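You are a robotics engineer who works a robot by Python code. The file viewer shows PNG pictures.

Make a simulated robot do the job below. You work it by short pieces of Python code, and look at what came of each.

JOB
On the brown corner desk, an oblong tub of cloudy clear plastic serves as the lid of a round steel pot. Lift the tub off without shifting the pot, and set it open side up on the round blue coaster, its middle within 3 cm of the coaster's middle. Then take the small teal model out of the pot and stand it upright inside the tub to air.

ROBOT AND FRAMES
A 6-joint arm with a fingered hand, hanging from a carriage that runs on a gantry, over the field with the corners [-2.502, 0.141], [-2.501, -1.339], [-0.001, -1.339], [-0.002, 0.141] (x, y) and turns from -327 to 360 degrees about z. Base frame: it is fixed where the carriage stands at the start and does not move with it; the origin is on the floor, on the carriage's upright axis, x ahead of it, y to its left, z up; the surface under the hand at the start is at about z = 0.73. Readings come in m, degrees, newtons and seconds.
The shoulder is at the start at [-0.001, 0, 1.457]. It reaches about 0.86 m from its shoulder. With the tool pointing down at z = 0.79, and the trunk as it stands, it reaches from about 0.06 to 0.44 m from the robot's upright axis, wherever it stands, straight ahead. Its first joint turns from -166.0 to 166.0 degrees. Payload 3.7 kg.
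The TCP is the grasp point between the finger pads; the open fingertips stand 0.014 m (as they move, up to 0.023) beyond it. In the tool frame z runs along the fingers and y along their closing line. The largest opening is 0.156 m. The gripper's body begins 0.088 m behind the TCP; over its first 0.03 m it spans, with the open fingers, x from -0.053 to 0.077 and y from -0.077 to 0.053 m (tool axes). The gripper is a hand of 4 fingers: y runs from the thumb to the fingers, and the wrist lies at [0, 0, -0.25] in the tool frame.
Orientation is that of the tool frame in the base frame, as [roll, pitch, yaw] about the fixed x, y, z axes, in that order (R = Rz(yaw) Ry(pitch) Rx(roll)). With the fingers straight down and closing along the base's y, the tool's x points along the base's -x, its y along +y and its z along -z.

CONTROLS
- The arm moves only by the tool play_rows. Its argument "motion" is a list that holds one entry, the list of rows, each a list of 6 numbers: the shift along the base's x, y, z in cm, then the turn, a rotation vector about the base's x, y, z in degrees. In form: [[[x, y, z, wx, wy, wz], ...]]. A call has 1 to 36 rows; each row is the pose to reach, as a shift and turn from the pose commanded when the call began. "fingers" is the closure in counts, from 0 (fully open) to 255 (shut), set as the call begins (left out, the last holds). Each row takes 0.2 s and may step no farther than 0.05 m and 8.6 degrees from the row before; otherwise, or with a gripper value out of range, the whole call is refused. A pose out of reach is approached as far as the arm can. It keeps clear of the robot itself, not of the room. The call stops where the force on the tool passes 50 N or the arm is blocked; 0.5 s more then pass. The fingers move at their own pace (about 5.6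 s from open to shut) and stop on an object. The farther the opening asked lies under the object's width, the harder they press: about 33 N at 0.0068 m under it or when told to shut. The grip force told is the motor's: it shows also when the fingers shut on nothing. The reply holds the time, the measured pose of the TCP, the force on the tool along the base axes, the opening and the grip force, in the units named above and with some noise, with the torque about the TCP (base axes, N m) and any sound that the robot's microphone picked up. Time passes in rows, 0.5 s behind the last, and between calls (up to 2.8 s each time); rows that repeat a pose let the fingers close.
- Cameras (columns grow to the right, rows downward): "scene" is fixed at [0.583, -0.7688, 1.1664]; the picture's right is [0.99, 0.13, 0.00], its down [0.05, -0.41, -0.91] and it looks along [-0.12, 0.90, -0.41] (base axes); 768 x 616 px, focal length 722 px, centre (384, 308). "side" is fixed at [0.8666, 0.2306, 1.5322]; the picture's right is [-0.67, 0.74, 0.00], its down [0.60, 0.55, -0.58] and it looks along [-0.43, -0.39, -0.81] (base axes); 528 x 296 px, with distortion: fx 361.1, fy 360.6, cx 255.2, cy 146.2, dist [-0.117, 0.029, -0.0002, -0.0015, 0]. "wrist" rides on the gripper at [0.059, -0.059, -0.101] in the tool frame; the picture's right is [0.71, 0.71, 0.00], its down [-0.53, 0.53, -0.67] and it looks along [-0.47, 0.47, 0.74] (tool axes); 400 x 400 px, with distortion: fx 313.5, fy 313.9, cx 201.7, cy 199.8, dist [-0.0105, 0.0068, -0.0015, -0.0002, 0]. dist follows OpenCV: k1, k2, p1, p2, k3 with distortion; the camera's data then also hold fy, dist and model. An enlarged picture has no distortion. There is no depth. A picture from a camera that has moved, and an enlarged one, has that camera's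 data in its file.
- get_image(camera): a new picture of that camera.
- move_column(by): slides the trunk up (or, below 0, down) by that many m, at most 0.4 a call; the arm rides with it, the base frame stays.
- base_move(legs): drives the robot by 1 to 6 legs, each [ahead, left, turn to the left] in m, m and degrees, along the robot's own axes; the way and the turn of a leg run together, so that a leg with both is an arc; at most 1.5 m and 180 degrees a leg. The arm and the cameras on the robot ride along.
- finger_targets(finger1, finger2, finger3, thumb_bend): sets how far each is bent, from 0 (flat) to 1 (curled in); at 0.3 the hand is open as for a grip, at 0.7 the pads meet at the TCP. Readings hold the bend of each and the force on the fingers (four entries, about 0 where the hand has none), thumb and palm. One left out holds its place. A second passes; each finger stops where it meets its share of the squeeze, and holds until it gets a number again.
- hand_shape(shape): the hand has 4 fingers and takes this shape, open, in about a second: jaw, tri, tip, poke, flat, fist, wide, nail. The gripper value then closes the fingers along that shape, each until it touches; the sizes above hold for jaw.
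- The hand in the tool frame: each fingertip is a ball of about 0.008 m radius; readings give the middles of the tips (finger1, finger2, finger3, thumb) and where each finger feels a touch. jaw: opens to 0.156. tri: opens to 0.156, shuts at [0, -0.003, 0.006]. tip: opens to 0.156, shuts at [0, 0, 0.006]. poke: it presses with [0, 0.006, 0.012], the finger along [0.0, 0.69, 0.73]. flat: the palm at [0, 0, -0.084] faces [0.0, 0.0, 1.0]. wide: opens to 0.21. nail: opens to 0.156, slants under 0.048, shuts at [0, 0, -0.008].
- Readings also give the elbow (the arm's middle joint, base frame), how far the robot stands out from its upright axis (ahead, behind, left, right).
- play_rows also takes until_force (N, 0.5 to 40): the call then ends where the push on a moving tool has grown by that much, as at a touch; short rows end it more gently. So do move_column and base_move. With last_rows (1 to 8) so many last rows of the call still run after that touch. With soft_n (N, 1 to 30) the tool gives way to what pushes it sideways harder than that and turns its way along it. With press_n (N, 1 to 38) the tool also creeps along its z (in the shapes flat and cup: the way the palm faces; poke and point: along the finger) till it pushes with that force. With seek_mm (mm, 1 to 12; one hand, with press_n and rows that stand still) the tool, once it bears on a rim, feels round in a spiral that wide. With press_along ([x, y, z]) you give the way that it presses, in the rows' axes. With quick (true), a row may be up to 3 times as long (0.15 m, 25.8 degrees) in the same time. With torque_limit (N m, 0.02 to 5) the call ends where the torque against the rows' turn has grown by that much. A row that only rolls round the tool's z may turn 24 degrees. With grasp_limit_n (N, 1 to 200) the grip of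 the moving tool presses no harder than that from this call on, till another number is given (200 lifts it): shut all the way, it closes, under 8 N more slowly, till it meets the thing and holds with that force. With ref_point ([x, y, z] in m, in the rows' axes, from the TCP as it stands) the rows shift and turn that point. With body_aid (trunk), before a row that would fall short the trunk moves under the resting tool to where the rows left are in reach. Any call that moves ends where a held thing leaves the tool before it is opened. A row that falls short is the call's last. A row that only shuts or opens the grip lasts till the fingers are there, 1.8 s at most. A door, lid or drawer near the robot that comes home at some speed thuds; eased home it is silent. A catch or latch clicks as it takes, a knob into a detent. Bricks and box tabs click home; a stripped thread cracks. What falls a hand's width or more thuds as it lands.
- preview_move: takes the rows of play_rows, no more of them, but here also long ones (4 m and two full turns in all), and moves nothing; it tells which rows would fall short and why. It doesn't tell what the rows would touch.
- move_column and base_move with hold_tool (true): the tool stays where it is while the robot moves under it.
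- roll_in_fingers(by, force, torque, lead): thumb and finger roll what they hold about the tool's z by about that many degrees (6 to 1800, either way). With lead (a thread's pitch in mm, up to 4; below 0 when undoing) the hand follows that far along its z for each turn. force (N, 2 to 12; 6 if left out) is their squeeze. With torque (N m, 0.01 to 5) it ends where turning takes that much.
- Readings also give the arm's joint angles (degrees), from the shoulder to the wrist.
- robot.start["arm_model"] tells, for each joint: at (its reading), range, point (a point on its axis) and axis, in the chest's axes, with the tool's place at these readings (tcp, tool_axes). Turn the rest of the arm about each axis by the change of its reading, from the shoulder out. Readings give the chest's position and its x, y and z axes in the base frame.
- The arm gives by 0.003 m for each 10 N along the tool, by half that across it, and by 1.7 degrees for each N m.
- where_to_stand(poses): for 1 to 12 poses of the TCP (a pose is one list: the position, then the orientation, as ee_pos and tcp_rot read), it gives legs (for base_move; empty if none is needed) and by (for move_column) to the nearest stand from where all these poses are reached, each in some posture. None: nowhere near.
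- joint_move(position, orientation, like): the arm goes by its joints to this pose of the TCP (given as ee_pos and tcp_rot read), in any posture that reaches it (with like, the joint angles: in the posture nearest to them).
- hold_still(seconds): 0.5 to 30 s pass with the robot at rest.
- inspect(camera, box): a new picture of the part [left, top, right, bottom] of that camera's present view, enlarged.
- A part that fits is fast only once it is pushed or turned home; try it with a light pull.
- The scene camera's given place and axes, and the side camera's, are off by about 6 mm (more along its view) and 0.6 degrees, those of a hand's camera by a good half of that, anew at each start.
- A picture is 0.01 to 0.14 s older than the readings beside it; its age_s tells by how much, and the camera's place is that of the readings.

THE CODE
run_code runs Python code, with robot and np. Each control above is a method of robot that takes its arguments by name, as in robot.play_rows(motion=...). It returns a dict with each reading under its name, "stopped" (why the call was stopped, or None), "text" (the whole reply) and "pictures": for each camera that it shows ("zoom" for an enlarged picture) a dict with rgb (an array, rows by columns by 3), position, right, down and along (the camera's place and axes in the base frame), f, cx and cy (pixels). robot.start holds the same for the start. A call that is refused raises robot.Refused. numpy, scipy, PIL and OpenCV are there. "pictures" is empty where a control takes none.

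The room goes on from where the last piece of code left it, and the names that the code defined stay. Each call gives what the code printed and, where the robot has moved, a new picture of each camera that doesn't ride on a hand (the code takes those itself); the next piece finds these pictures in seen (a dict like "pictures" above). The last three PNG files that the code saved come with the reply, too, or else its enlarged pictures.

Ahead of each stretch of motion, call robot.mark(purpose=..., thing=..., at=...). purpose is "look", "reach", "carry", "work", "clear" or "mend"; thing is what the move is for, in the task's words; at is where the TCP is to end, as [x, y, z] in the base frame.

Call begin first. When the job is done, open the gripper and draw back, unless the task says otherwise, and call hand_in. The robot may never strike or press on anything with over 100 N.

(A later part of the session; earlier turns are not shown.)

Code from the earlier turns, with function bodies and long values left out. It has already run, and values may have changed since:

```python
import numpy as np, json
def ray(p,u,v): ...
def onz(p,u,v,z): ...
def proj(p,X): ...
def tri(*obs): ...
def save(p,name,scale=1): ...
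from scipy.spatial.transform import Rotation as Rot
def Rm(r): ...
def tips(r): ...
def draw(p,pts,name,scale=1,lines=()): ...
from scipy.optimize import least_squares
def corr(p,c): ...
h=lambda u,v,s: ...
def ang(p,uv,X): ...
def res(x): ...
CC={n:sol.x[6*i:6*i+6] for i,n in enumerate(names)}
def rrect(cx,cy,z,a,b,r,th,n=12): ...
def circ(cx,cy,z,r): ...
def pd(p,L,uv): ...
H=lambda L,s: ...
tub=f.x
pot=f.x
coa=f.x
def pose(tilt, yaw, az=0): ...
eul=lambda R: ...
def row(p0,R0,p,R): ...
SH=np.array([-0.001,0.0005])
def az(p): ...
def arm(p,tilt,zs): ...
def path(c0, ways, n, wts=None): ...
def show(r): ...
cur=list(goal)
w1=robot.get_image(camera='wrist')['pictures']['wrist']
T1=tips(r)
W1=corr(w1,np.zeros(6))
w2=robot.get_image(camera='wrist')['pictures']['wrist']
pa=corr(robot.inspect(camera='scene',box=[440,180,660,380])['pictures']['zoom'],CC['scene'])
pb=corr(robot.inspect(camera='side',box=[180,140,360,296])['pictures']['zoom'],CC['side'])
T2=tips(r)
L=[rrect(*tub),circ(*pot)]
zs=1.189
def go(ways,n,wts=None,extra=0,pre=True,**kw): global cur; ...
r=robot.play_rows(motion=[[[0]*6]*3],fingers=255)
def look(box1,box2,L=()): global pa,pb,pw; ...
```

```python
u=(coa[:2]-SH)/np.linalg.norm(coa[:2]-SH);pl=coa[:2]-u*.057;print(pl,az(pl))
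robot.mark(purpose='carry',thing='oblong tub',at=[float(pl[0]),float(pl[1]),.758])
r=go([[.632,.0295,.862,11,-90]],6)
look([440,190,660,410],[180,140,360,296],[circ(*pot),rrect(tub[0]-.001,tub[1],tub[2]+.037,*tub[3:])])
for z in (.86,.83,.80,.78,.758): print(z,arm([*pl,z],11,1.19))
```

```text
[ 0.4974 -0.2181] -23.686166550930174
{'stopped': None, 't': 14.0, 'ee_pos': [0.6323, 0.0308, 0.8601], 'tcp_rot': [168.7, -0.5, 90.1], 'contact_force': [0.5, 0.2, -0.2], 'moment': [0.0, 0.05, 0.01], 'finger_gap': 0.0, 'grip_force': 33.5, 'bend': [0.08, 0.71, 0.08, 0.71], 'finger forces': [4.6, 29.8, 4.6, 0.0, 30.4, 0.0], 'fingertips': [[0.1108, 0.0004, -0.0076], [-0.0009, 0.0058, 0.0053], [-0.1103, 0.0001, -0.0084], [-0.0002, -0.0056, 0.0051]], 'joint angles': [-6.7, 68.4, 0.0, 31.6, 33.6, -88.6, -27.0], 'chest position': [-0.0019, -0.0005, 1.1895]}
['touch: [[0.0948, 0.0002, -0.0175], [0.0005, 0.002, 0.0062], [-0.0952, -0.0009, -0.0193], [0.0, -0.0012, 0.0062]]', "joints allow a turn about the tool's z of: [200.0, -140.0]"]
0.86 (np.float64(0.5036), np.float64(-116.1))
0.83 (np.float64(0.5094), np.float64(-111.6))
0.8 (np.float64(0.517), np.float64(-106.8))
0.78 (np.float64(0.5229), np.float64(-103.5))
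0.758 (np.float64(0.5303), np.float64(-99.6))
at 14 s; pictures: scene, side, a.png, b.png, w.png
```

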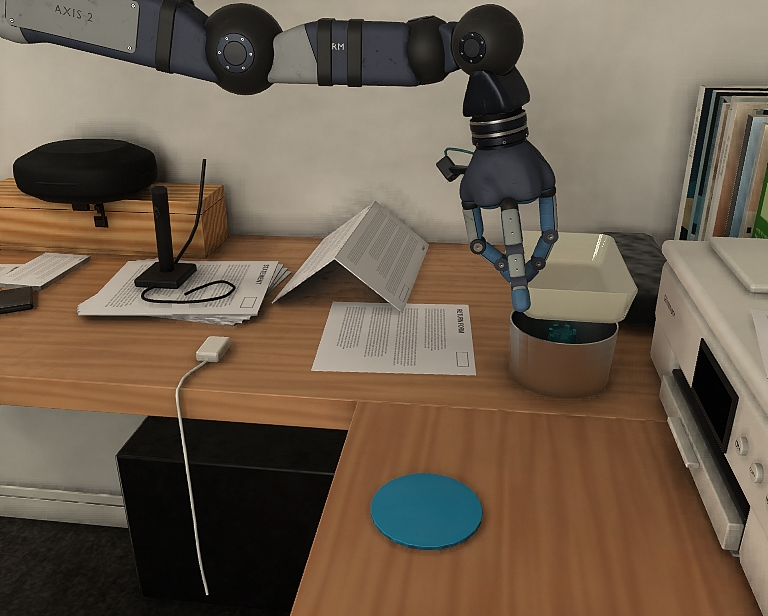

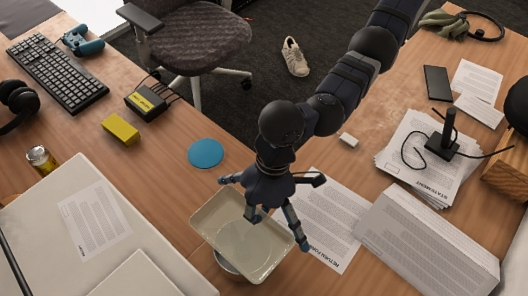

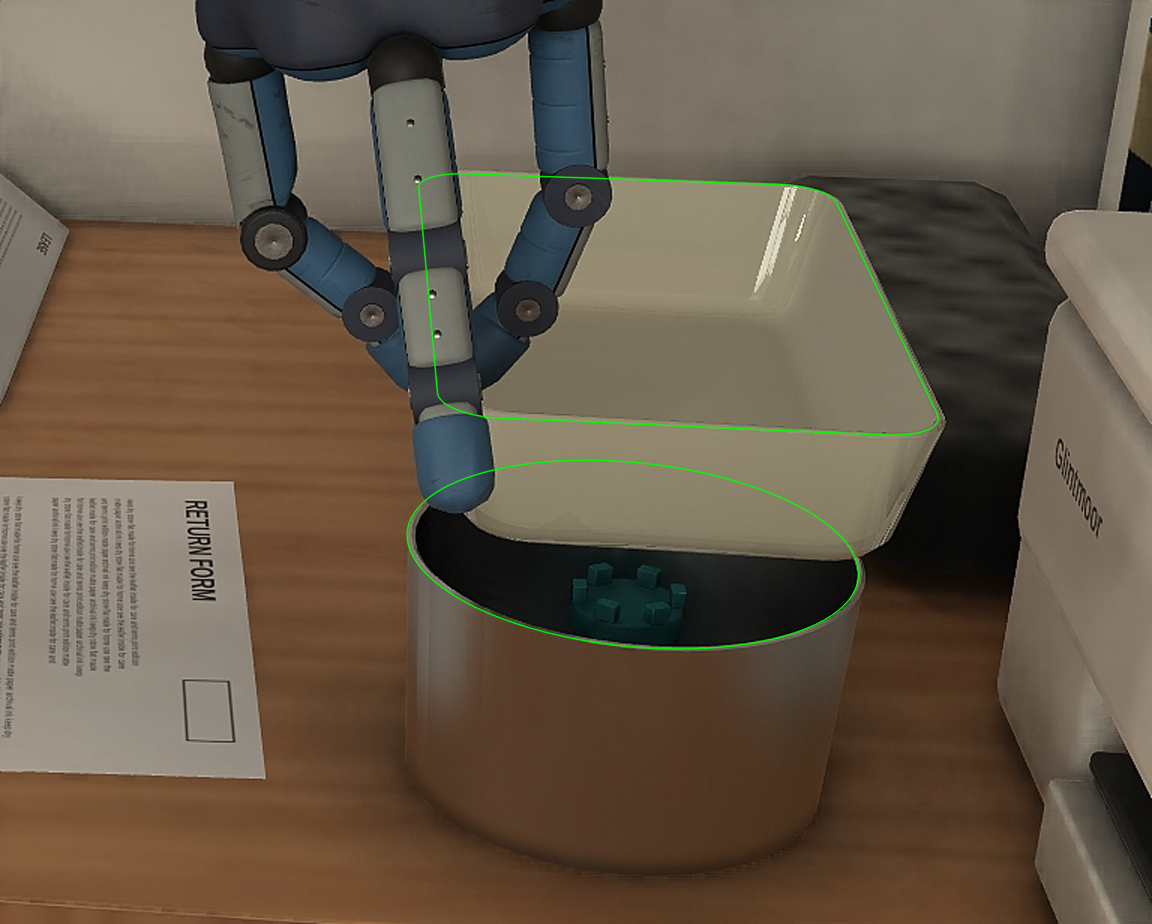

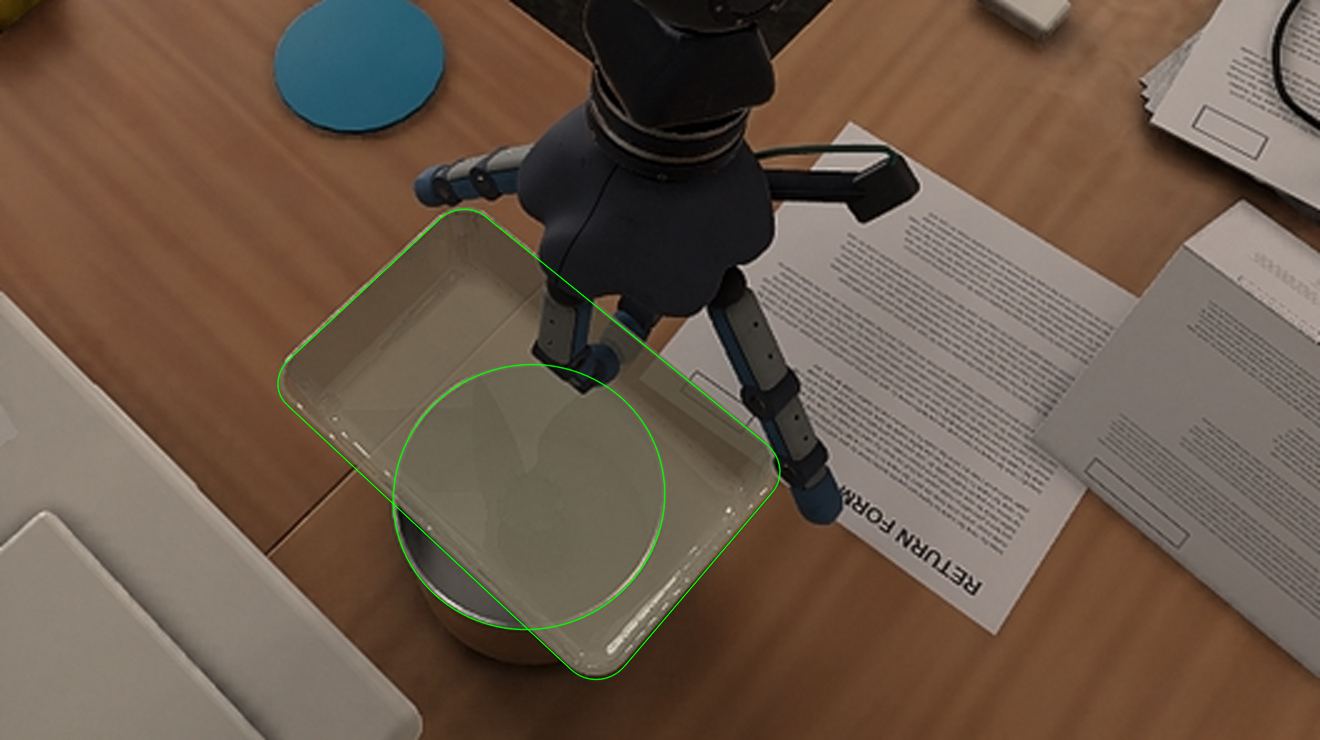

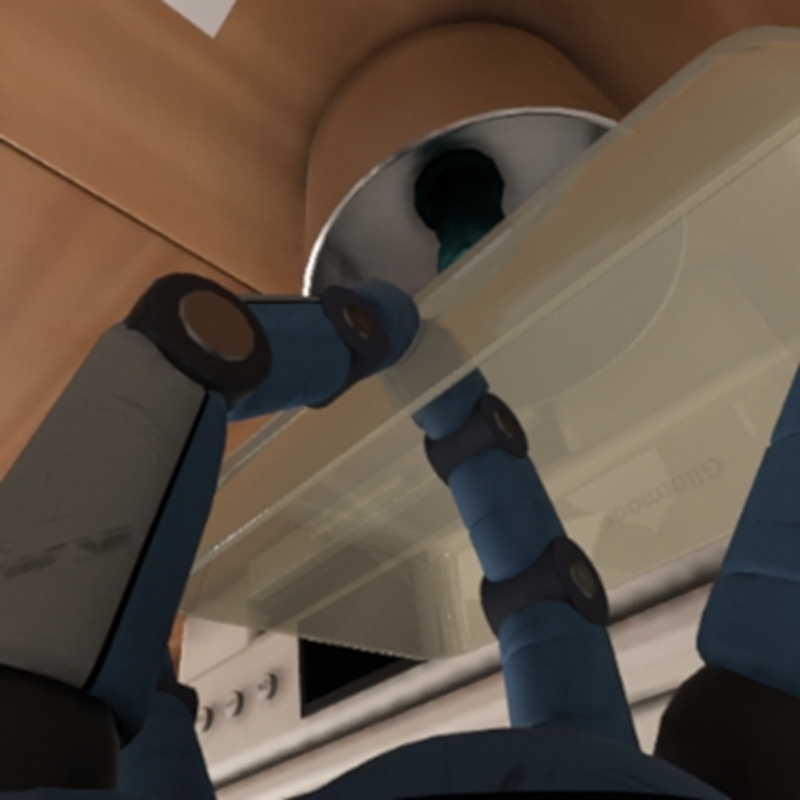

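```python
a0=az(cur)
def st(x,y,z,t=11): return [x,y,z,t,-90+az([x,y])-a0]
A=np.array(cur[:2]);B=np.array([.499,-.216])
ways=[st(*(A+(B-A)*.55),.853),st(*(A+(B-A)*.93),.808),st(*B,.768)]
rows,S=path(cur,ways,18);print(S,[arm(q[:3],q[3],1.19)[1] for q in S])
r=go(ways,18)
look([290,370,560,590],[130,80,300,215],[circ(*coa)])
```

```text
[[   0.6292    0.0243    0.862    11.      -90.4789]
 [   0.6243    0.0153    0.8619   11.      -91.3071]
 [   0.6177    0.0031    0.8616   11.      -92.4461]
 [   0.6096   -0.0118    0.8611   11.      -93.8579]
 [   0.6004   -0.0288    0.8602   11.      -95.5042]
 [   0.5903   -0.0474    0.8589   11.      -97.3454]
 [   0.5796   -0.0672    0.8572   11.      -99.3403]
 [   0.5686   -0.0875    0.8551   11.     -101.4459]
 [   0.5575   -0.1081    0.8527   11.     -103.6203]
 [   0.5458   -0.1297    0.8478   11.     -105.9961]
 [   0.534    -0.1513    0.8399   11.     -108.4561]
 [   0.5234   -0.1709    0.8301   11.     -110.7258]
 [   0.5148   -0.1869    0.8193   11.     -112.5922]
 [   0.5086   -0.1983    0.8086   11.     -113.9354]
 [   0.5044   -0.206     0.7967   11.     -114.8355]
 [   0.5016   -0.2112    0.784    11.     -115.4532]
 [   0.4999   -0.2144    0.774    11.     -115.8384]
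 [   0.499    -0.216     0.768    11.     -116.0357]] [np.float64(-95.3), np.float64(-97.2), np.float64(-99.5), np.float64(-101.8), np.float64(-104.0), np.float64(-106.0), np.float64(-107.8), np.float64(-109.3), np.float64(-110.4), np.float64(-111.1), np.float64(-111.0), np.float64(-110.3), np.float64(-109.2), np.float64(-107.8), np.float64(-106.0), np.float64(-104.0), np.float64(-102.3), np.float64(-101.3)]
Traceback (most recent call last):
  File "code13", line 6, in <module>
    r=go(ways,18)
  File "code11", line 7, in go
    assert t.startswith('every row'),t
           ~~~~~~~~~~~~^^^^^^^^^^^^^
AssertionError: would fall short: row 8, 9, 10, 11, 12, 13, 14, 15, 16, 17, 18 (row 8: joint 4 at its end (1 is at the shoulder); short by 0.022 m and 2.0 degrees; another posture of the arm reaches the last pose; with body_aid the robot looks for a place from which the rows are in reach)
fingertips at the last pose, as now bent (base frame): [[0.546, -0.115, 0.775], [0.505, -0.218, 0.762], [0.448, -0.314, 0.773], [0.495, -0.213, 0.76]]
at 14 s; pictures: scene, side
```

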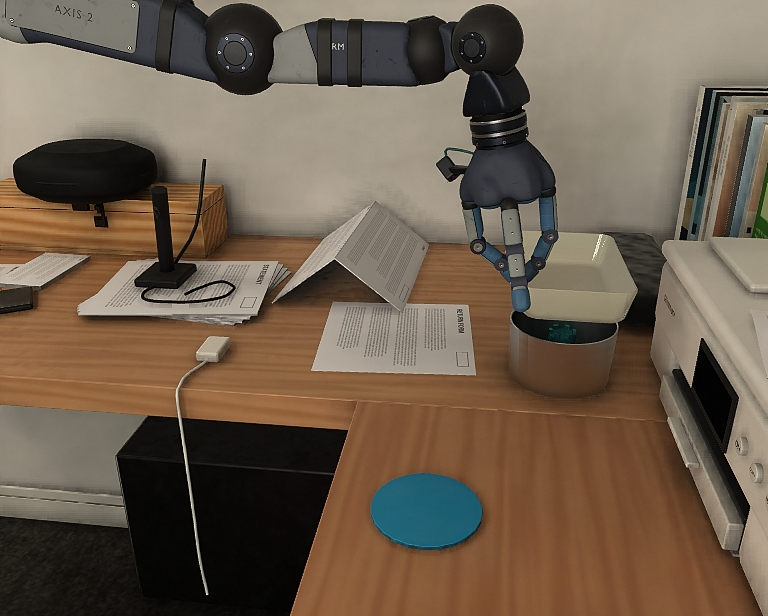

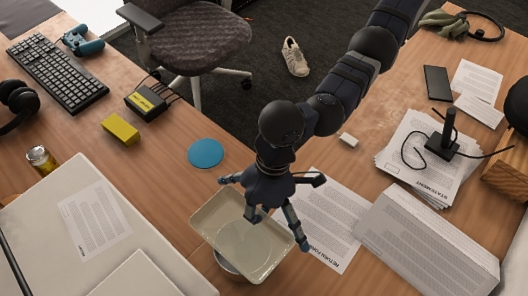

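```python
AM=robot.start['arm_model']
def fk(q,ch):
    R=np.eye(3);t=np.zeros(3)
    for a,a_0,P,ax in zip(q,AM['at'],AM['point'],AM['axis']):
        ax=np.array(ax);P=np.array(P)
        if not ax.any(): continue
        Rj=Rot.from_rotvec(ax/np.linalg.norm(ax)*np.radians(a-a_0)).as_matrix()
        t=t+R@(P-Rj@P);R=R@Rj
    return np.array(ch)+t+R@np.array(AM['tcp']),Rot.from_matrix(R@np.array(AM['tool_axes']).T)
def ik(s,ch,seed):
    Rg=pose(s[3],s[4],az(s))
    def e(x):
        p,R=fk(np.insert(x,2,0),ch);return np.r_[p-s[:3],.3*(R*Rg.inv()).as_rotvec()]
    o=least_squares(e,np.delete(np.array(seed,float),2));return np.insert(o.x,2,0),np.abs(o.fun).max()
ch=[-.0013,0,1.19];q0=np.array(r['joint angles']);pc,Rc=fk(q0,ch);print(pc,eul(Rc))
body=np.r_[rrect(.689,.0302,.835,.053,.087,.012,0,4),[[.742,y,.835] for y in np.linspace(-.04,.1,10)],[[x,.117,.835] for x in np.linspace(.65,.73,10)]]
bl=Rc.inv().apply(body-pc)
for zz in (.80,.815):
    g=st(*B,zz);q1,e=ik(g,ch,[24,45,0,70,0,-105,3]);print(q1,e)
    for u in np.linspace(0,1,11):
        p,R=fk(q0+(q1-q0)*u,ch);Wd=p+R.apply(bl);rr=np.hypot(Wd[:,0]-pot[0],Wd[:,1]-pot[1])
        cl=np.hypot(np.maximum(rr-pot[3],0),np.maximum(Wd[:,2]-pot[2],0)).min()
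        print(round(u,1),p,'tilt',round(np.degrees(np.arccos((R*Rc.inv()).as_matrix()[2,2].clip(-1,1))),1),'clear',round(cl,3),'xmax',Wd[:,0].max().round(3))
```

```text
[0.632  0.0303 0.8616] [168.812673869407, -0.5183230986284186, 90.0805108205792]
[  23.3556   40.1682    0.       77.5295   -0.0345 -106.7042    2.71  ] 8.212575064447947e-11
0.0 [0.632  0.0303 0.8616] tilt 0.0 clear 0.037 xmax 0.742
0.1 [0.6302 0.0048 0.8541] tilt 0.9 clear 0.03 xmax 0.743
0.2 [ 0.6257 -0.0211  0.8469] tilt 1.6 clear 0.023 xmax 0.742
0.3 [ 0.6185 -0.0472  0.84  ] tilt 2.1 clear 0.018 xmax 0.737
0.4 [ 0.6087 -0.0733  0.8333] tilt 2.4 clear 0.012 xmax 0.73
0.5 [ 0.5964 -0.0991  0.8269] tilt 2.5 clear 0.006 xmax 0.72
0.6 [ 0.5815 -0.1243  0.8208] tilt 2.4 clear 0.027 xmax 0.707
0.7 [ 0.5642 -0.1489  0.8151] tilt 2.1 clear 0.059 xmax 0.692
0.8 [ 0.5446 -0.1725  0.8097] tilt 1.6 clear 0.091 xmax 0.675
0.9 [ 0.5228 -0.1949  0.8046] tilt 0.9 clear 0.123 xmax 0.654
1.0 [ 0.499 -0.216  0.8  ] tilt 0.2 clear 0.156 xmax 0.632
[  23.355    41.1834    0.       78.9515   -0.0308 -109.1414    2.7066] 1.4690482164070318e-10
0.0 [0.632  0.0303 0.8616] tilt 0.0 clear 0.037 xmax 0.742
0.1 [0.6304 0.0053 0.8558] tilt 1.0 clear 0.031 xmax 0.744
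0.2 [ 0.6261 -0.0202  0.8503] tilt 1.9 clear 0.027 xmax 0.742
0.3 [ 0.6191 -0.046   0.845 ] tilt 2.4 clear 0.023 xmax 0.738
0.4 [ 0.6094 -0.0719  0.84  ] tilt 2.8 clear 0.019 xmax 0.731
0.5 [ 0.5971 -0.0976  0.8352] tilt 2.9 clear 0.015 xmax 0.721
0.6 [ 0.5822 -0.123   0.8306] tilt 2.7 clear 0.027 xmax 0.708
0.7 [ 0.5649 -0.1477  0.8263] tilt 2.4 clear 0.058 xmax 0.693
0.8 [ 0.5451 -0.1716  0.8222] tilt 1.8 clear 0.09 xmax 0.675
0.9 [ 0.5231 -0.1944  0.8184] tilt 1.0 clear 0.123 xmax 0.655
1.0 [ 0.499 -0.216  0.815] tilt 0.2 clear 0.156 xmax 0.632
at 14 s; pictures: none, as the robot has not moved
```

```python
g=st(*B,.83);q1,e=ik(g,ch,[24,45,0,70,0,-105,3]);print(q1)
fl=lambda v:[float(a) for a in v]
r=robot.joint_move(position=fl(g[:3]),orientation=eul(pose(g[3],g[4],az(g))),like=fl(q1));show(r);cur=list(g);print(eul(pose(g[3],g[4],az(g))))
th=np.radians(az(g)-a0)
look([290,300,590,580],[120,70,300,215],[circ(*coa),rrect(coa[0],coa[1],.844,*tub[3:6],th)])
```

```text
[  23.3546   42.2944    0.       80.2041   -0.028  -111.505     2.704 ]
Traceback (most recent call last):
  File "code15", line 3, in <module>
    r=robot.joint_move(position=fl(g[:3]),orientation=eul(pose(g[3],g[4],az(g))),like=fl(q1));show(r);cur=list(g);print(eul(pose(g[3],g[4],az(g))))
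Refused: it found no way there; nothing moved
at 14 s; pictures: scene, side
```

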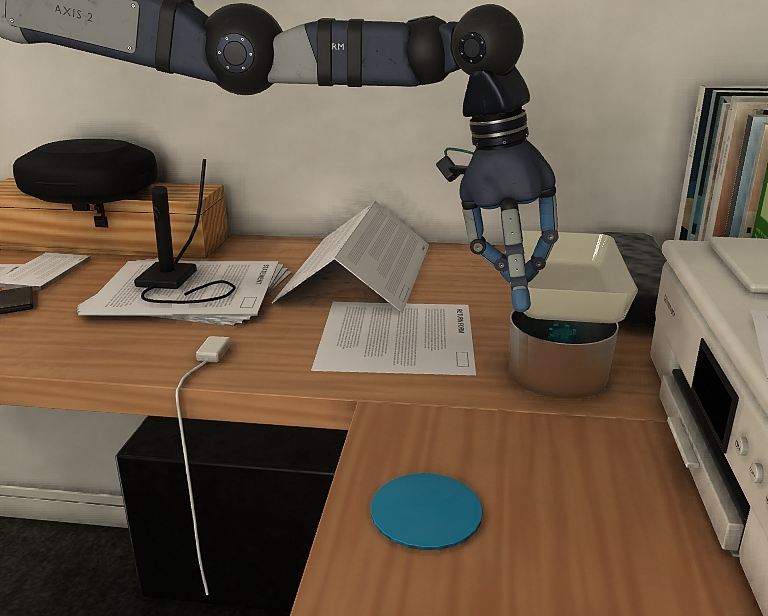

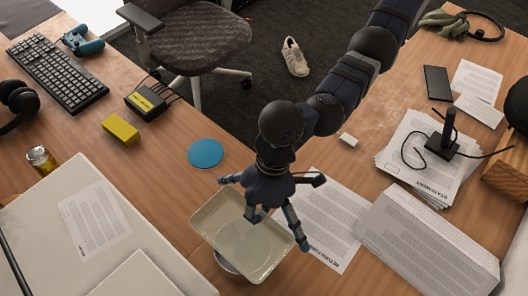

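```python
def ik5(s,ch,seed,j5):
    Rg=pose(s[3],s[4],az(s));a=np.radians(az(s));t=np.array([-np.sin(a),np.cos(a),0]);zt=Rg.apply([0,0,1])
    mk=lambda x:np.array([x[0],x[1],0,x[2],j5,x[3],x[4]])
    def e(x):
        p,R=fk(mk(x),ch);v=(R*Rg.inv()).as_rotvec();return np.r_[p-s[:3],.3*v@t,.3*v@zt]
    o=least_squares(e,np.array(seed)[[0,1,3,5,6]]);q=mk(o.x);p,R=fk(q,ch)
    return q,R,np.degrees((R*Rg.inv()).as_rotvec()@np.cross(zt,t)),np.abs(o.fun).max()
Ra=pose(cur[3],cur[4],az(cur))
def pol(rr,a,z,t=11): return st(SH[0]+rr*np.cos(np.radians(a)),SH[1]+rr*np.sin(np.radians(a)),z,t)
def rolled(S,eps):
    out=[]
    for s,e in zip(S,eps):
        a=np.radians(az(s));out.append(row(np.array(cur[:3]),pose(cur[3],cur[4],az(cur)),s[:3],Rot.from_rotvec(np.radians(e)*np.array([np.cos(a),np.sin(a),0]))*pose(s[3],s[4],az(s))))
    return out
pv=lambda rows:robot.preview_move(motion=[rows])['text'].split('\n')[0][:110]
rows,S=path(cur,ways,18)
for k in (2,3,5,8):
    q=q0;rr=[];info=[]
    for i,s in enumerate(S):
        q,R,ro,e=ik5(s,ch,q,33.6*max(0,1-(i+1)/k));rr.append(row(np.array(cur[:3]),Ra,s[:3],R));info.append((round(q[5]),round(float(ro),1)))
    print(k,info[:8],pv(rr))
ways2=[pol(.637,-5,.853),pol(.60,-16,.84),pol(.553,-22.6,.805),st(*B,.768)]
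rows,S=path(cur,ways2,18);print([float(arm(q[:3],q[3],1.19)[1]) for q in S])
for e in (-.6,-.3,-.15,-.05,0,.05,.15,.3,.6):
    print(e,pv(rolled(S,[e]*len(S))))
```

```text
2 [(-94, 1.5), (-97, 0.0), (-99, 0.0), (-102, 0.0), (-104, 0.0), (-106, 0.0), (-108, 0.0), (-109, 0.0)] would fall short: row 8, 9, 10, 11, 12, 13, 14, 15, 16, 17, 18 (row 8: joint 4 at its end (1 is at the shoulde
3 [(-94, 1.7), (-97, 1.5), (-99, 0.0), (-102, 0.0), (-104, 0.0), (-106, 0.0), (-108, 0.0), (-109, 0.0)] every row is in reach
5 [(-93, 1.7), (-96, 2.4), (-99, 2.3), (-102, 1.4), (-104, 0.0), (-106, 0.0), (-108, 0.0), (-109, 0.0)] would fall short: row 8, 9, 10, 11, 12, 13, 14, 15, 16, 17, 18 (row 8: joint 4 at its end (1 is at the shoulde
8 [(-92, 1.6), (-96, 2.7), (-99, 3.3), (-101, 3.4), (-104, 3.1), (-106, 2.3), (-108, 1.3), (-109, 0.0)] would fall short: row 8, 9, 10, 11, 12, 13, 14, 15, 16, 17, 18 (row 8: joint 4 at its end (1 is at the shoulde
[-93.9, -93.7, -93.3, -92.7, -91.8, -90.7, -91.7, -94.4, -97.6, -100.3, -102.4, -104.6, -106.1, -106.4, -105.6, -104.0, -102.3, -101.3]
-0.6 would fall short: row 13, 14, 15, 16, 17 (row 13: joint 4 at its end (1 is at the shoulder); short by 0.014 m 
-0.3 would fall short: row 13, 14, 15, 16, 17 (row 13: joint 4 at its end (1 is at the shoulder); short by 0.014 m 
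-0.15 would fall short: row 13, 14, 15, 16, 17 (row 13: joint 4 at its end (1 is at the shoulder); short by 0.014 m 
-0.05 would fall short: row 13, 14, 15, 16, 17 (row 13: joint 4 at its end (1 is at the shoulder); short by 0.014 m 
0 would fall short: row 13, 14, 15, 16, 17 (row 13: joint 4 at its end (1 is at the shoulder); short by 0.014 m 
0.05 would fall short: row 13, 14, 15, 16, 17 (row 13: joint 4 at its end (1 is at the shoulder); short by 0.014 m 
0.15 would fall short: row 13, 14, 15, 16, 17 (row 13: joint 4 at its end (1 is at the shoulder); short by 0.014 m 
0.3 every row is in reach
0.6 every row is in reach
at 14 s; pictures: scene, side
```

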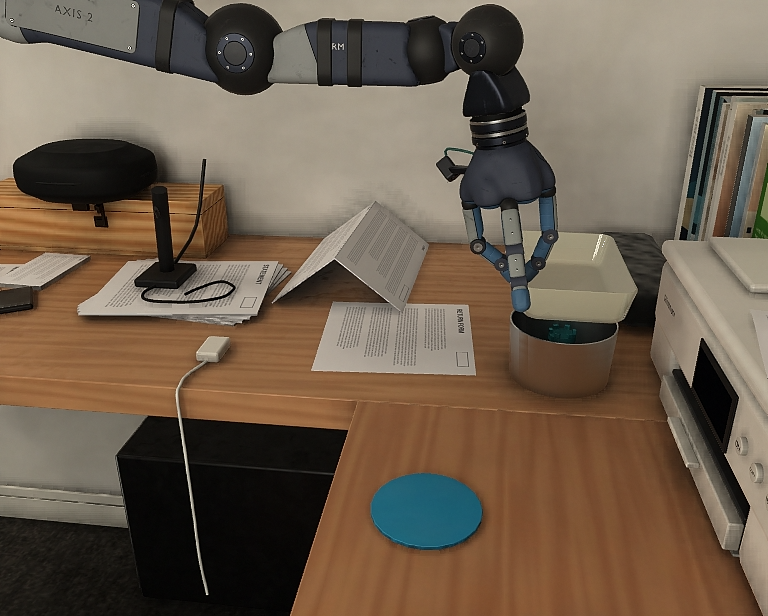

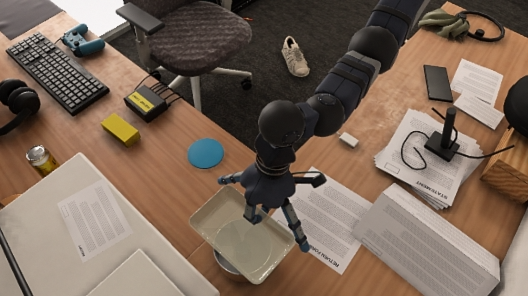

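```python
r_lift=r
r=robot.base_move(legs=[[-.143,-.2712,0]]);show(r);print(r['robot x, y, heading'],r['chest axes'])
e=np.array(r['ee_pos']);d=e-np.array(r_lift['ee_pos']);print(d)
look([290,280,590,580],[120,70,300,215],[circ(*coa),rrect(tub[0]+d[0],tub[1]+d[1],.875,*tub[3:])])
```

```text
{'stopped': None, 't': 16.3, 'ee_pos': [0.4904, -0.239, 0.8611], 'tcp_rot': [168.8, -0.3, 90.3], 'contact_force': [-0.3, -0.4, 0.2], 'moment': [-0.01, 0.01, -0.02], 'finger_gap': 0.0, 'grip_force': 32.5, 'bend': [0.08, 0.71, 0.08, 0.71], 'finger forces': [4.6, 29.6, 4.7, 0.0, 30.4, 0.1], 'fingertips': [[0.1108, 0.0004, -0.0076], [-0.0009, 0.0058, 0.0053], [-0.1103, 0.0001, -0.0084], [-0.0002, -0.0056, 0.0051]], 'joint angles': [-6.7, 68.5, 0.0, 31.3, 33.5, -88.5, -26.9], 'chest position': [-0.1424, -0.2728, 1.1889]}
['touch: [[0.0953, -0.001, -0.0174], [0.0005, 0.0021, 0.0068], [-0.0947, -0.0011, -0.0182], [-0.0004, -0.0009, 0.0048]]']
[-0.1447, -0.2706, 0.2] [[1.0, 0.0031, 0.0], [-0.0031, 1.0, -0.0001], [0.0, 0.0001, 1.0]]
[-0.1419 -0.2698  0.001 ]
at 16 s; pictures: scene, side, a.png, b.png, w.png
```

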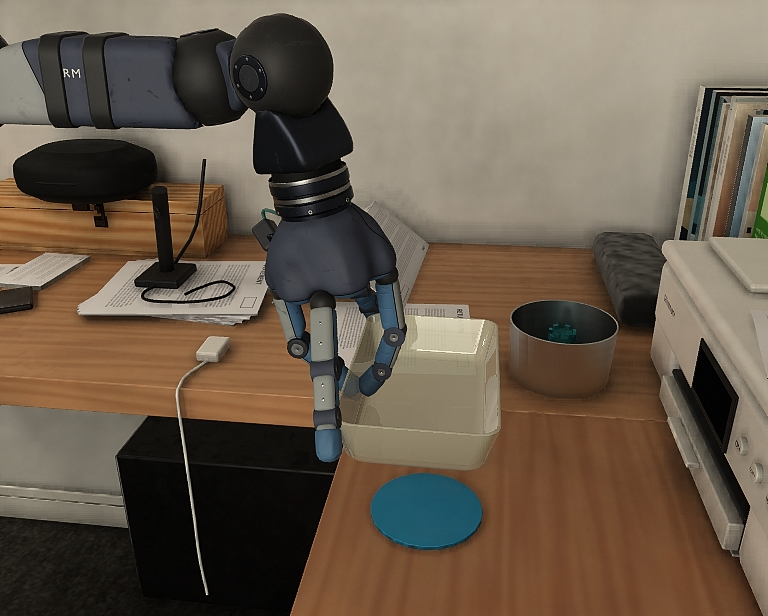

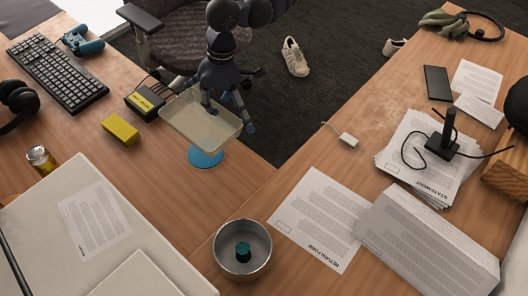

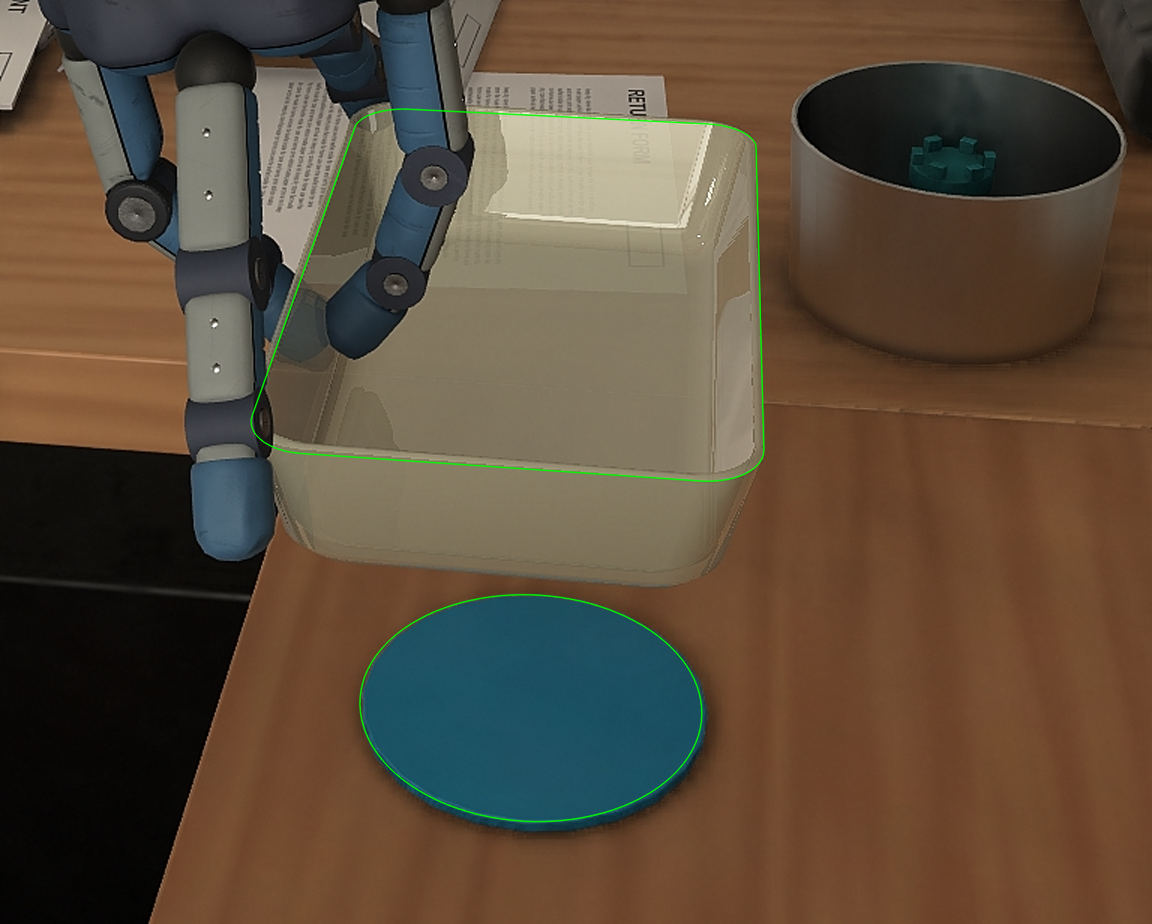

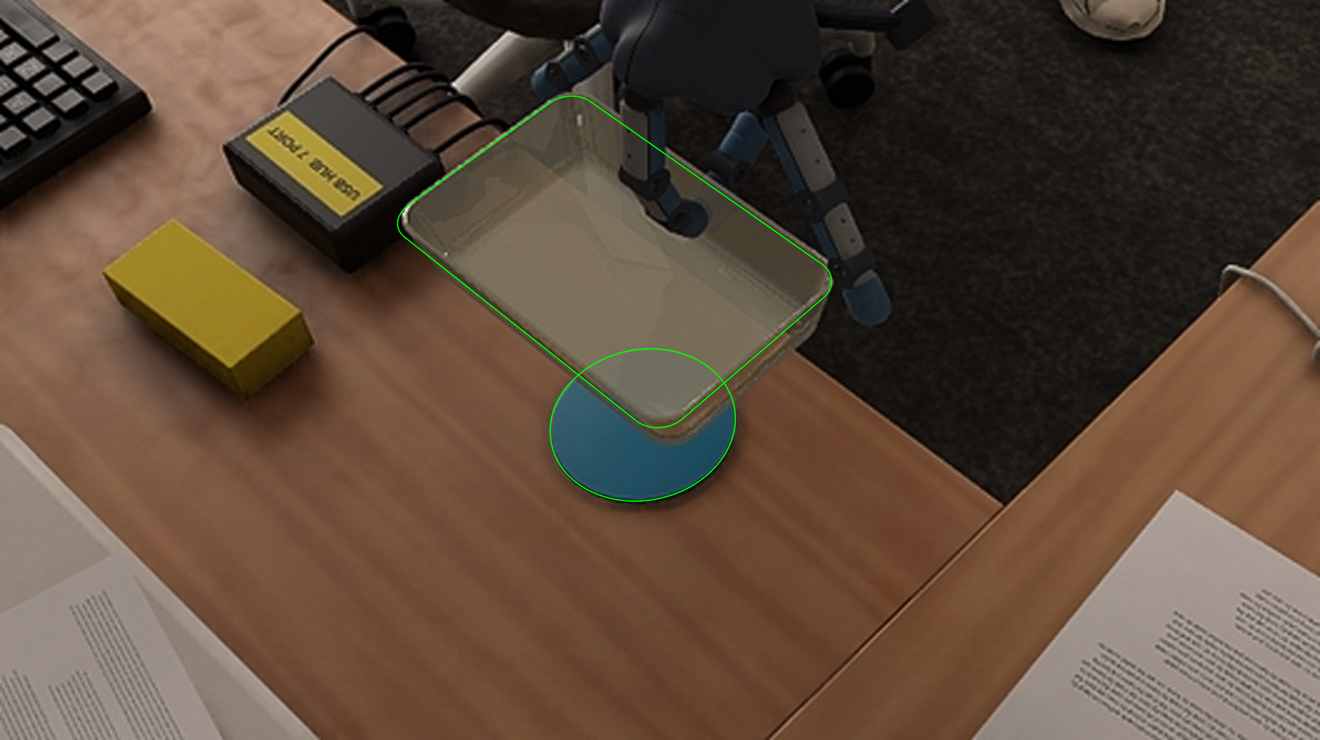

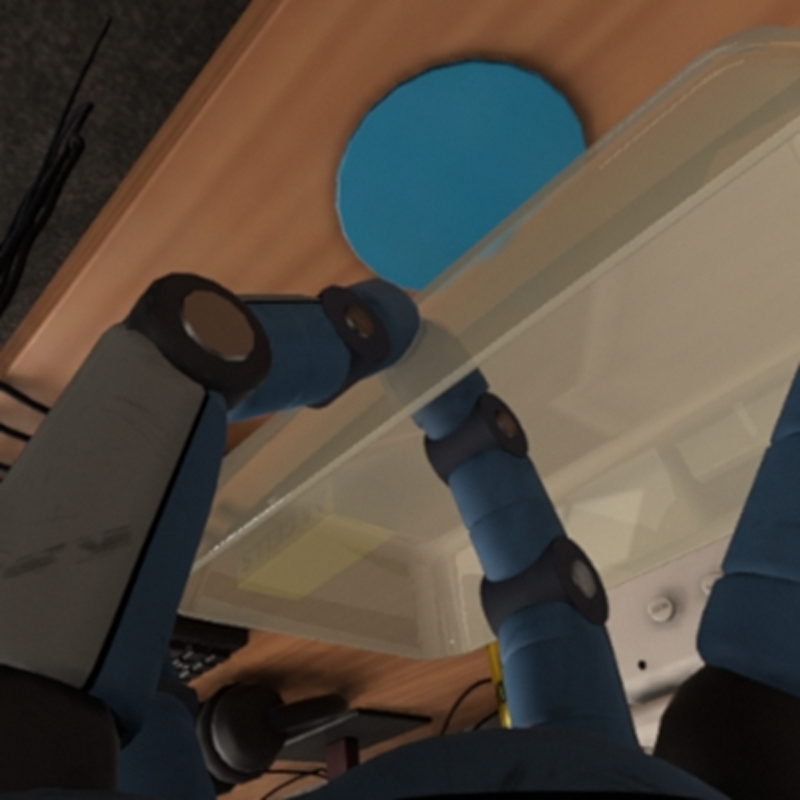

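```python
robot.mark(purpose='carry',thing='oblong tub',at=[.493,-.240,.757])
r=robot.move_column(by=-.085);show(r);cur[2]-=.085;zs=1.105
dz=.7535-r['ee_pos'][2]
rows=[[.25*min(1,i/3),-.1*min(1,i/3),dz*100*f,0,0,0] for i,f in zip(range(1,9),(.2,.42,.6,.72,.8,.87,.94,1))]
print(pv(rows))
r=robot.play_rows(motion=[rows],until_force=2.5);show(r)
look([270,340,540,600],[120,70,300,215],[circ(*coa)])
```

```text
{'stopped': None, 't': 17.9, 'ee_pos': [0.4912, -0.2404, 0.7764], 'tcp_rot': [168.8, -0.4, 90.3], 'contact_force': [0.3, -0.2, -0.3], 'moment': [0.02, -0.05, 0.02], 'finger_gap': 0.0, 'grip_force': 32.8, 'bend': [0.08, 0.71, 0.08, 0.71], 'finger forces': [4.6, 29.7, 4.6, 0.0, 30.4, 0.0], 'fingertips': [[0.1108, 0.0004, -0.0076], [-0.0009, 0.0058, 0.0053], [-0.1103, 0.0001, -0.0084], [-0.0002, -0.0056, 0.0051]], 'joint angles': [-6.7, 68.4, 0.0, 31.5, 33.8, -88.5, -27.2], 'chest position': [-0.1418, -0.272, 1.1055]}
['touch: [[0.0955, -0.0008, -0.0176], [-0.0003, 0.0012, 0.0063], [-0.0948, -0.0012, -0.0187], [-0.0003, -0.0008, 0.0049]]']
every row is in reach
{'stopped': "stopped in row 8: the force on the tool changed by as much as was asked; the commanded pose now lies on the row's line, as far along as the tool got", 't': 20.1, 'ee_pos': [0.4944, -0.2409, 0.7559], 'tcp_rot': [168.8, -0.3, 90.3], 'contact_force': [0.3, -0.1, 0.8], 'moment': [-0.04, -0.02, 0.04], 'finger_gap': 0.0, 'grip_force': 33.4, 'bend': [0.08, 0.71, 0.08, 0.71], 'finger forces': [4.4, 30.4, 4.6, 0.0, 30.2, 0.1], 'fingertips': [[0.1108, 0.0004, -0.0076], [-0.0009, 0.0058, 0.0053], [-0.1103, 0.0001, -0.0084], [-0.0002, -0.0056, 0.0051]], 'joint angles': [-4.5, 65.0, 0.0, 34.5, 14.4, -88.2, -10.1], 'chest position': [-0.1417, -0.2719, 1.1055]}
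['touch: [[0.0951, -0.0003, -0.0179], [-0.0006, 0.002, 0.0064], [-0.0948, -0.0014, -0.0194], [0.0004, -0.0008, 0.0049]]', "joints allow a turn about the tool's z of: [190.0, -190.0]", "stopped in row 8: the force on the tool changed by as much as was asked; the commanded pose now lies on the row's line, as far along as the tool got"]
at 20 s; pictures: scene, side, a.png, b.png, w.png
```

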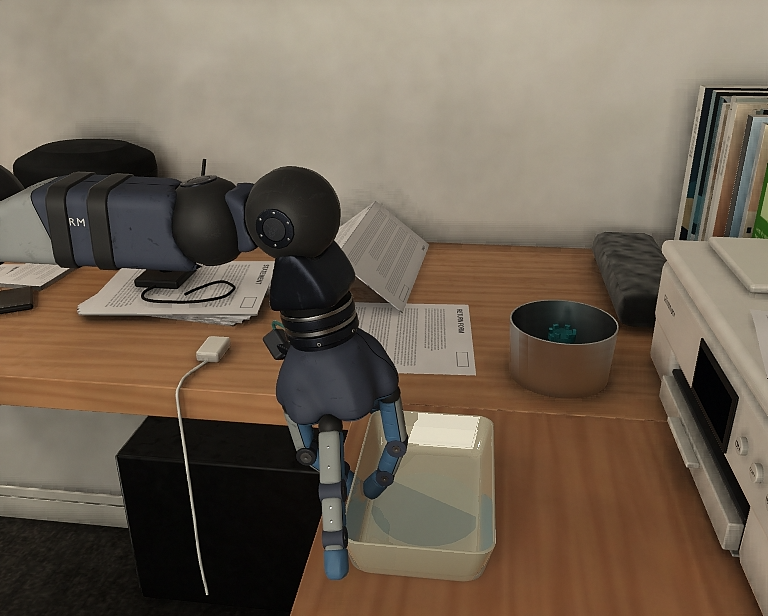

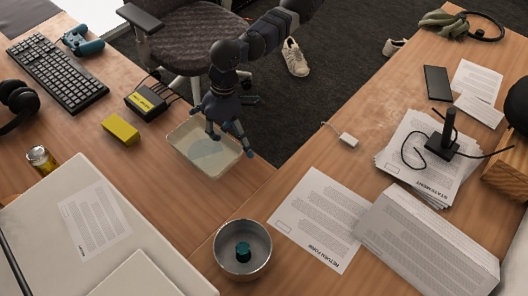

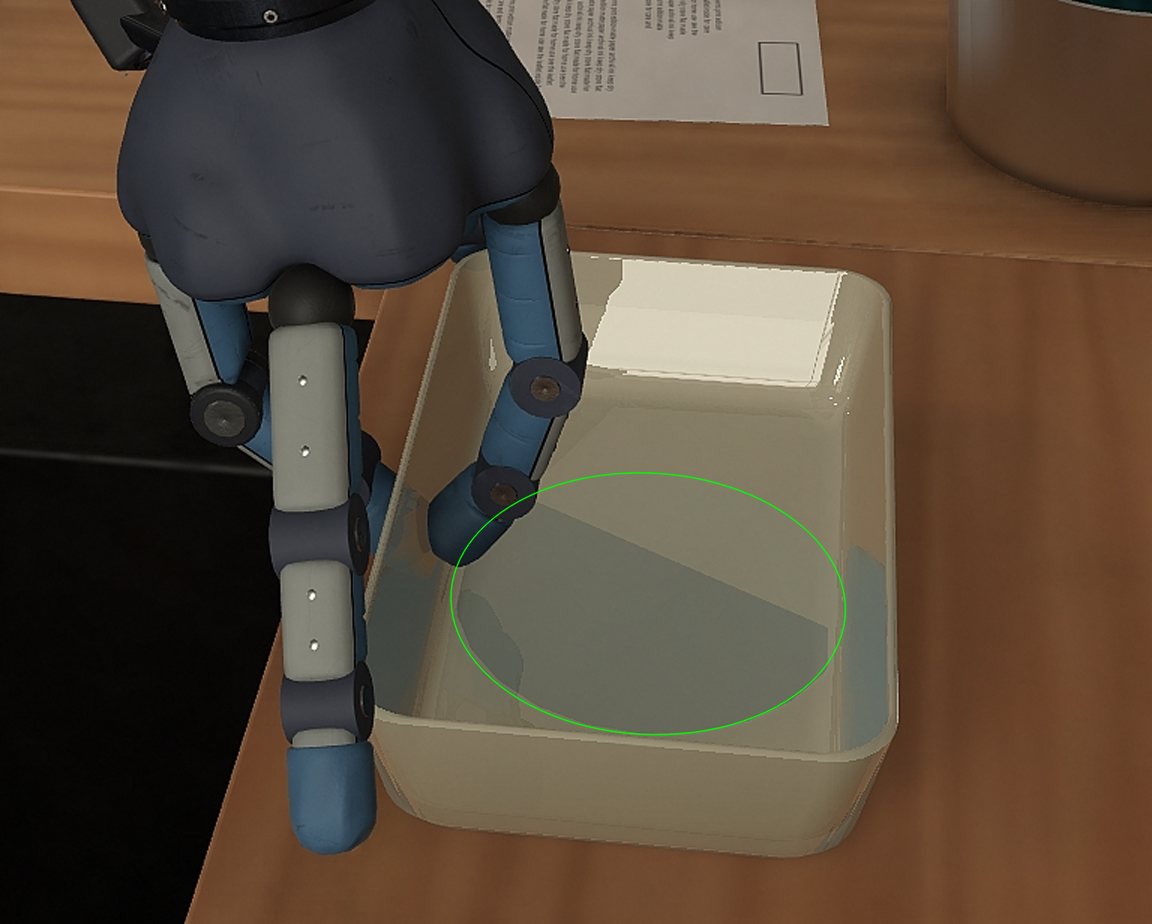

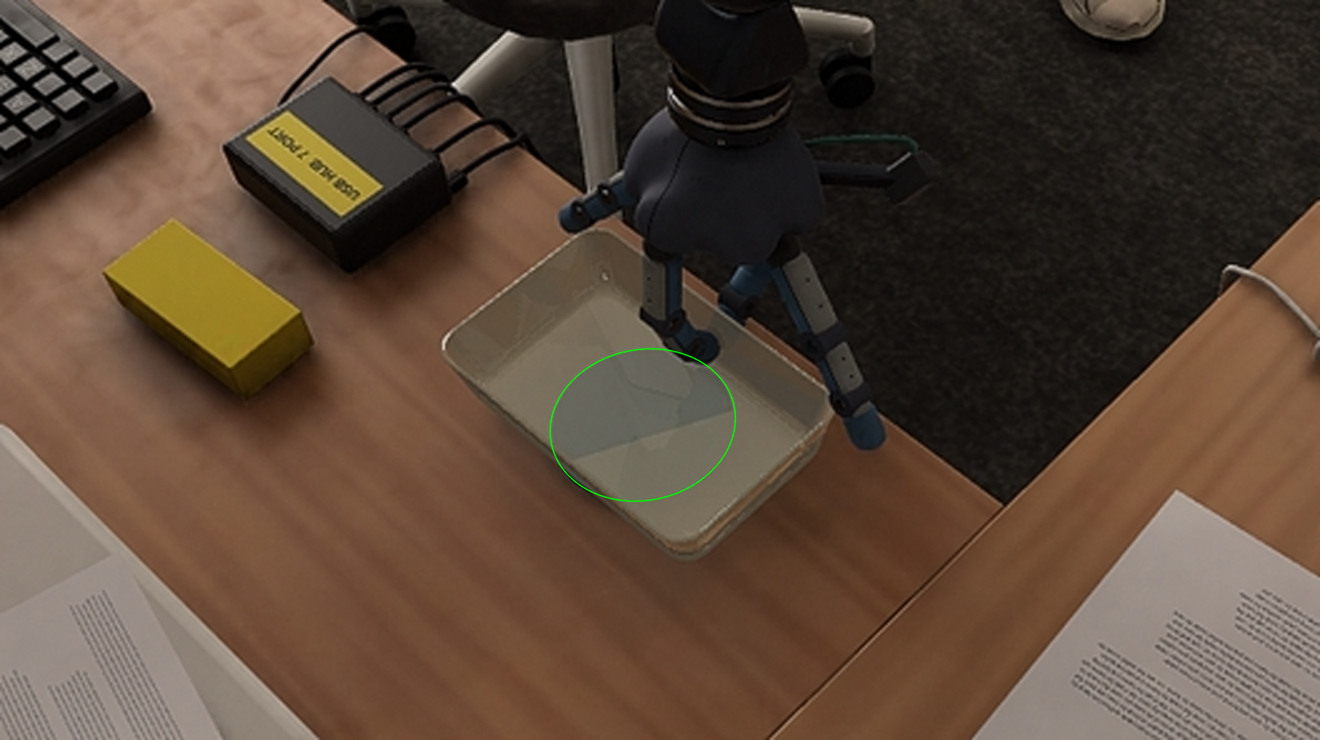

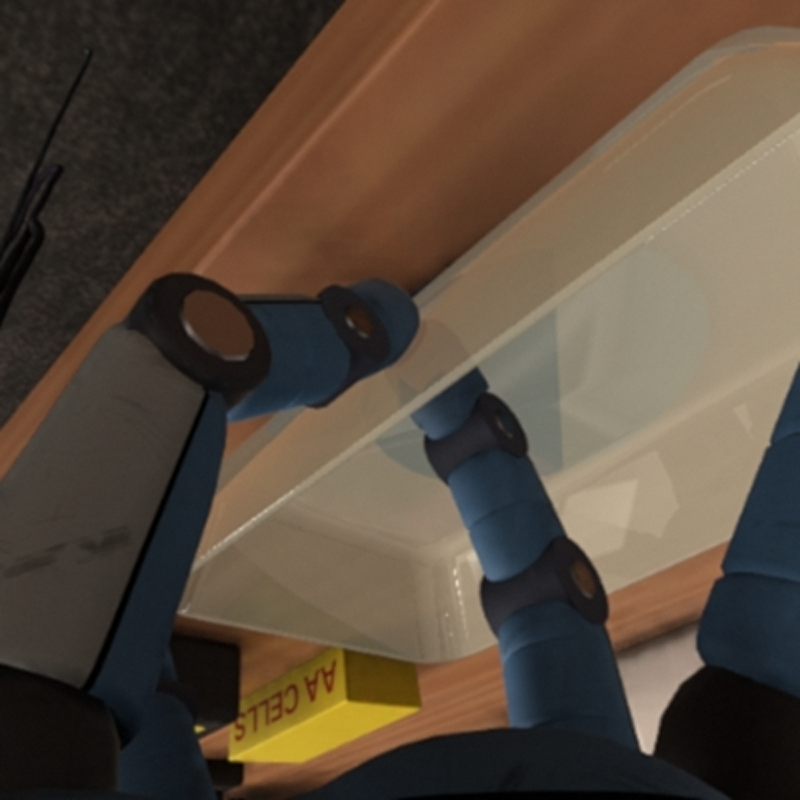

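```python
def avg(cam,box,n=4,g=1.):
    A=[robot.inspect(camera=cam,box=box)['pictures']['zoom'] for i in range(n)]
    p=corr(A[0],CC[cam]) if cam!='wrist' else dict(A[0])
    p['rgb']=(255*(np.mean([a['rgb'] for a in A],0)/255)**g).astype(np.uint8);return p
ma=avg('scene',[500,290,628,400],g=.7);mb=avg('side',[200,215,288,285],g=.7)
draw(ma,[],'a.png',1.5,[circ(*pot)]);draw(mb,[],'b.png',3,[circ(*pot)])
```

```text
at 20 s; pictures: a.png, b.png
```

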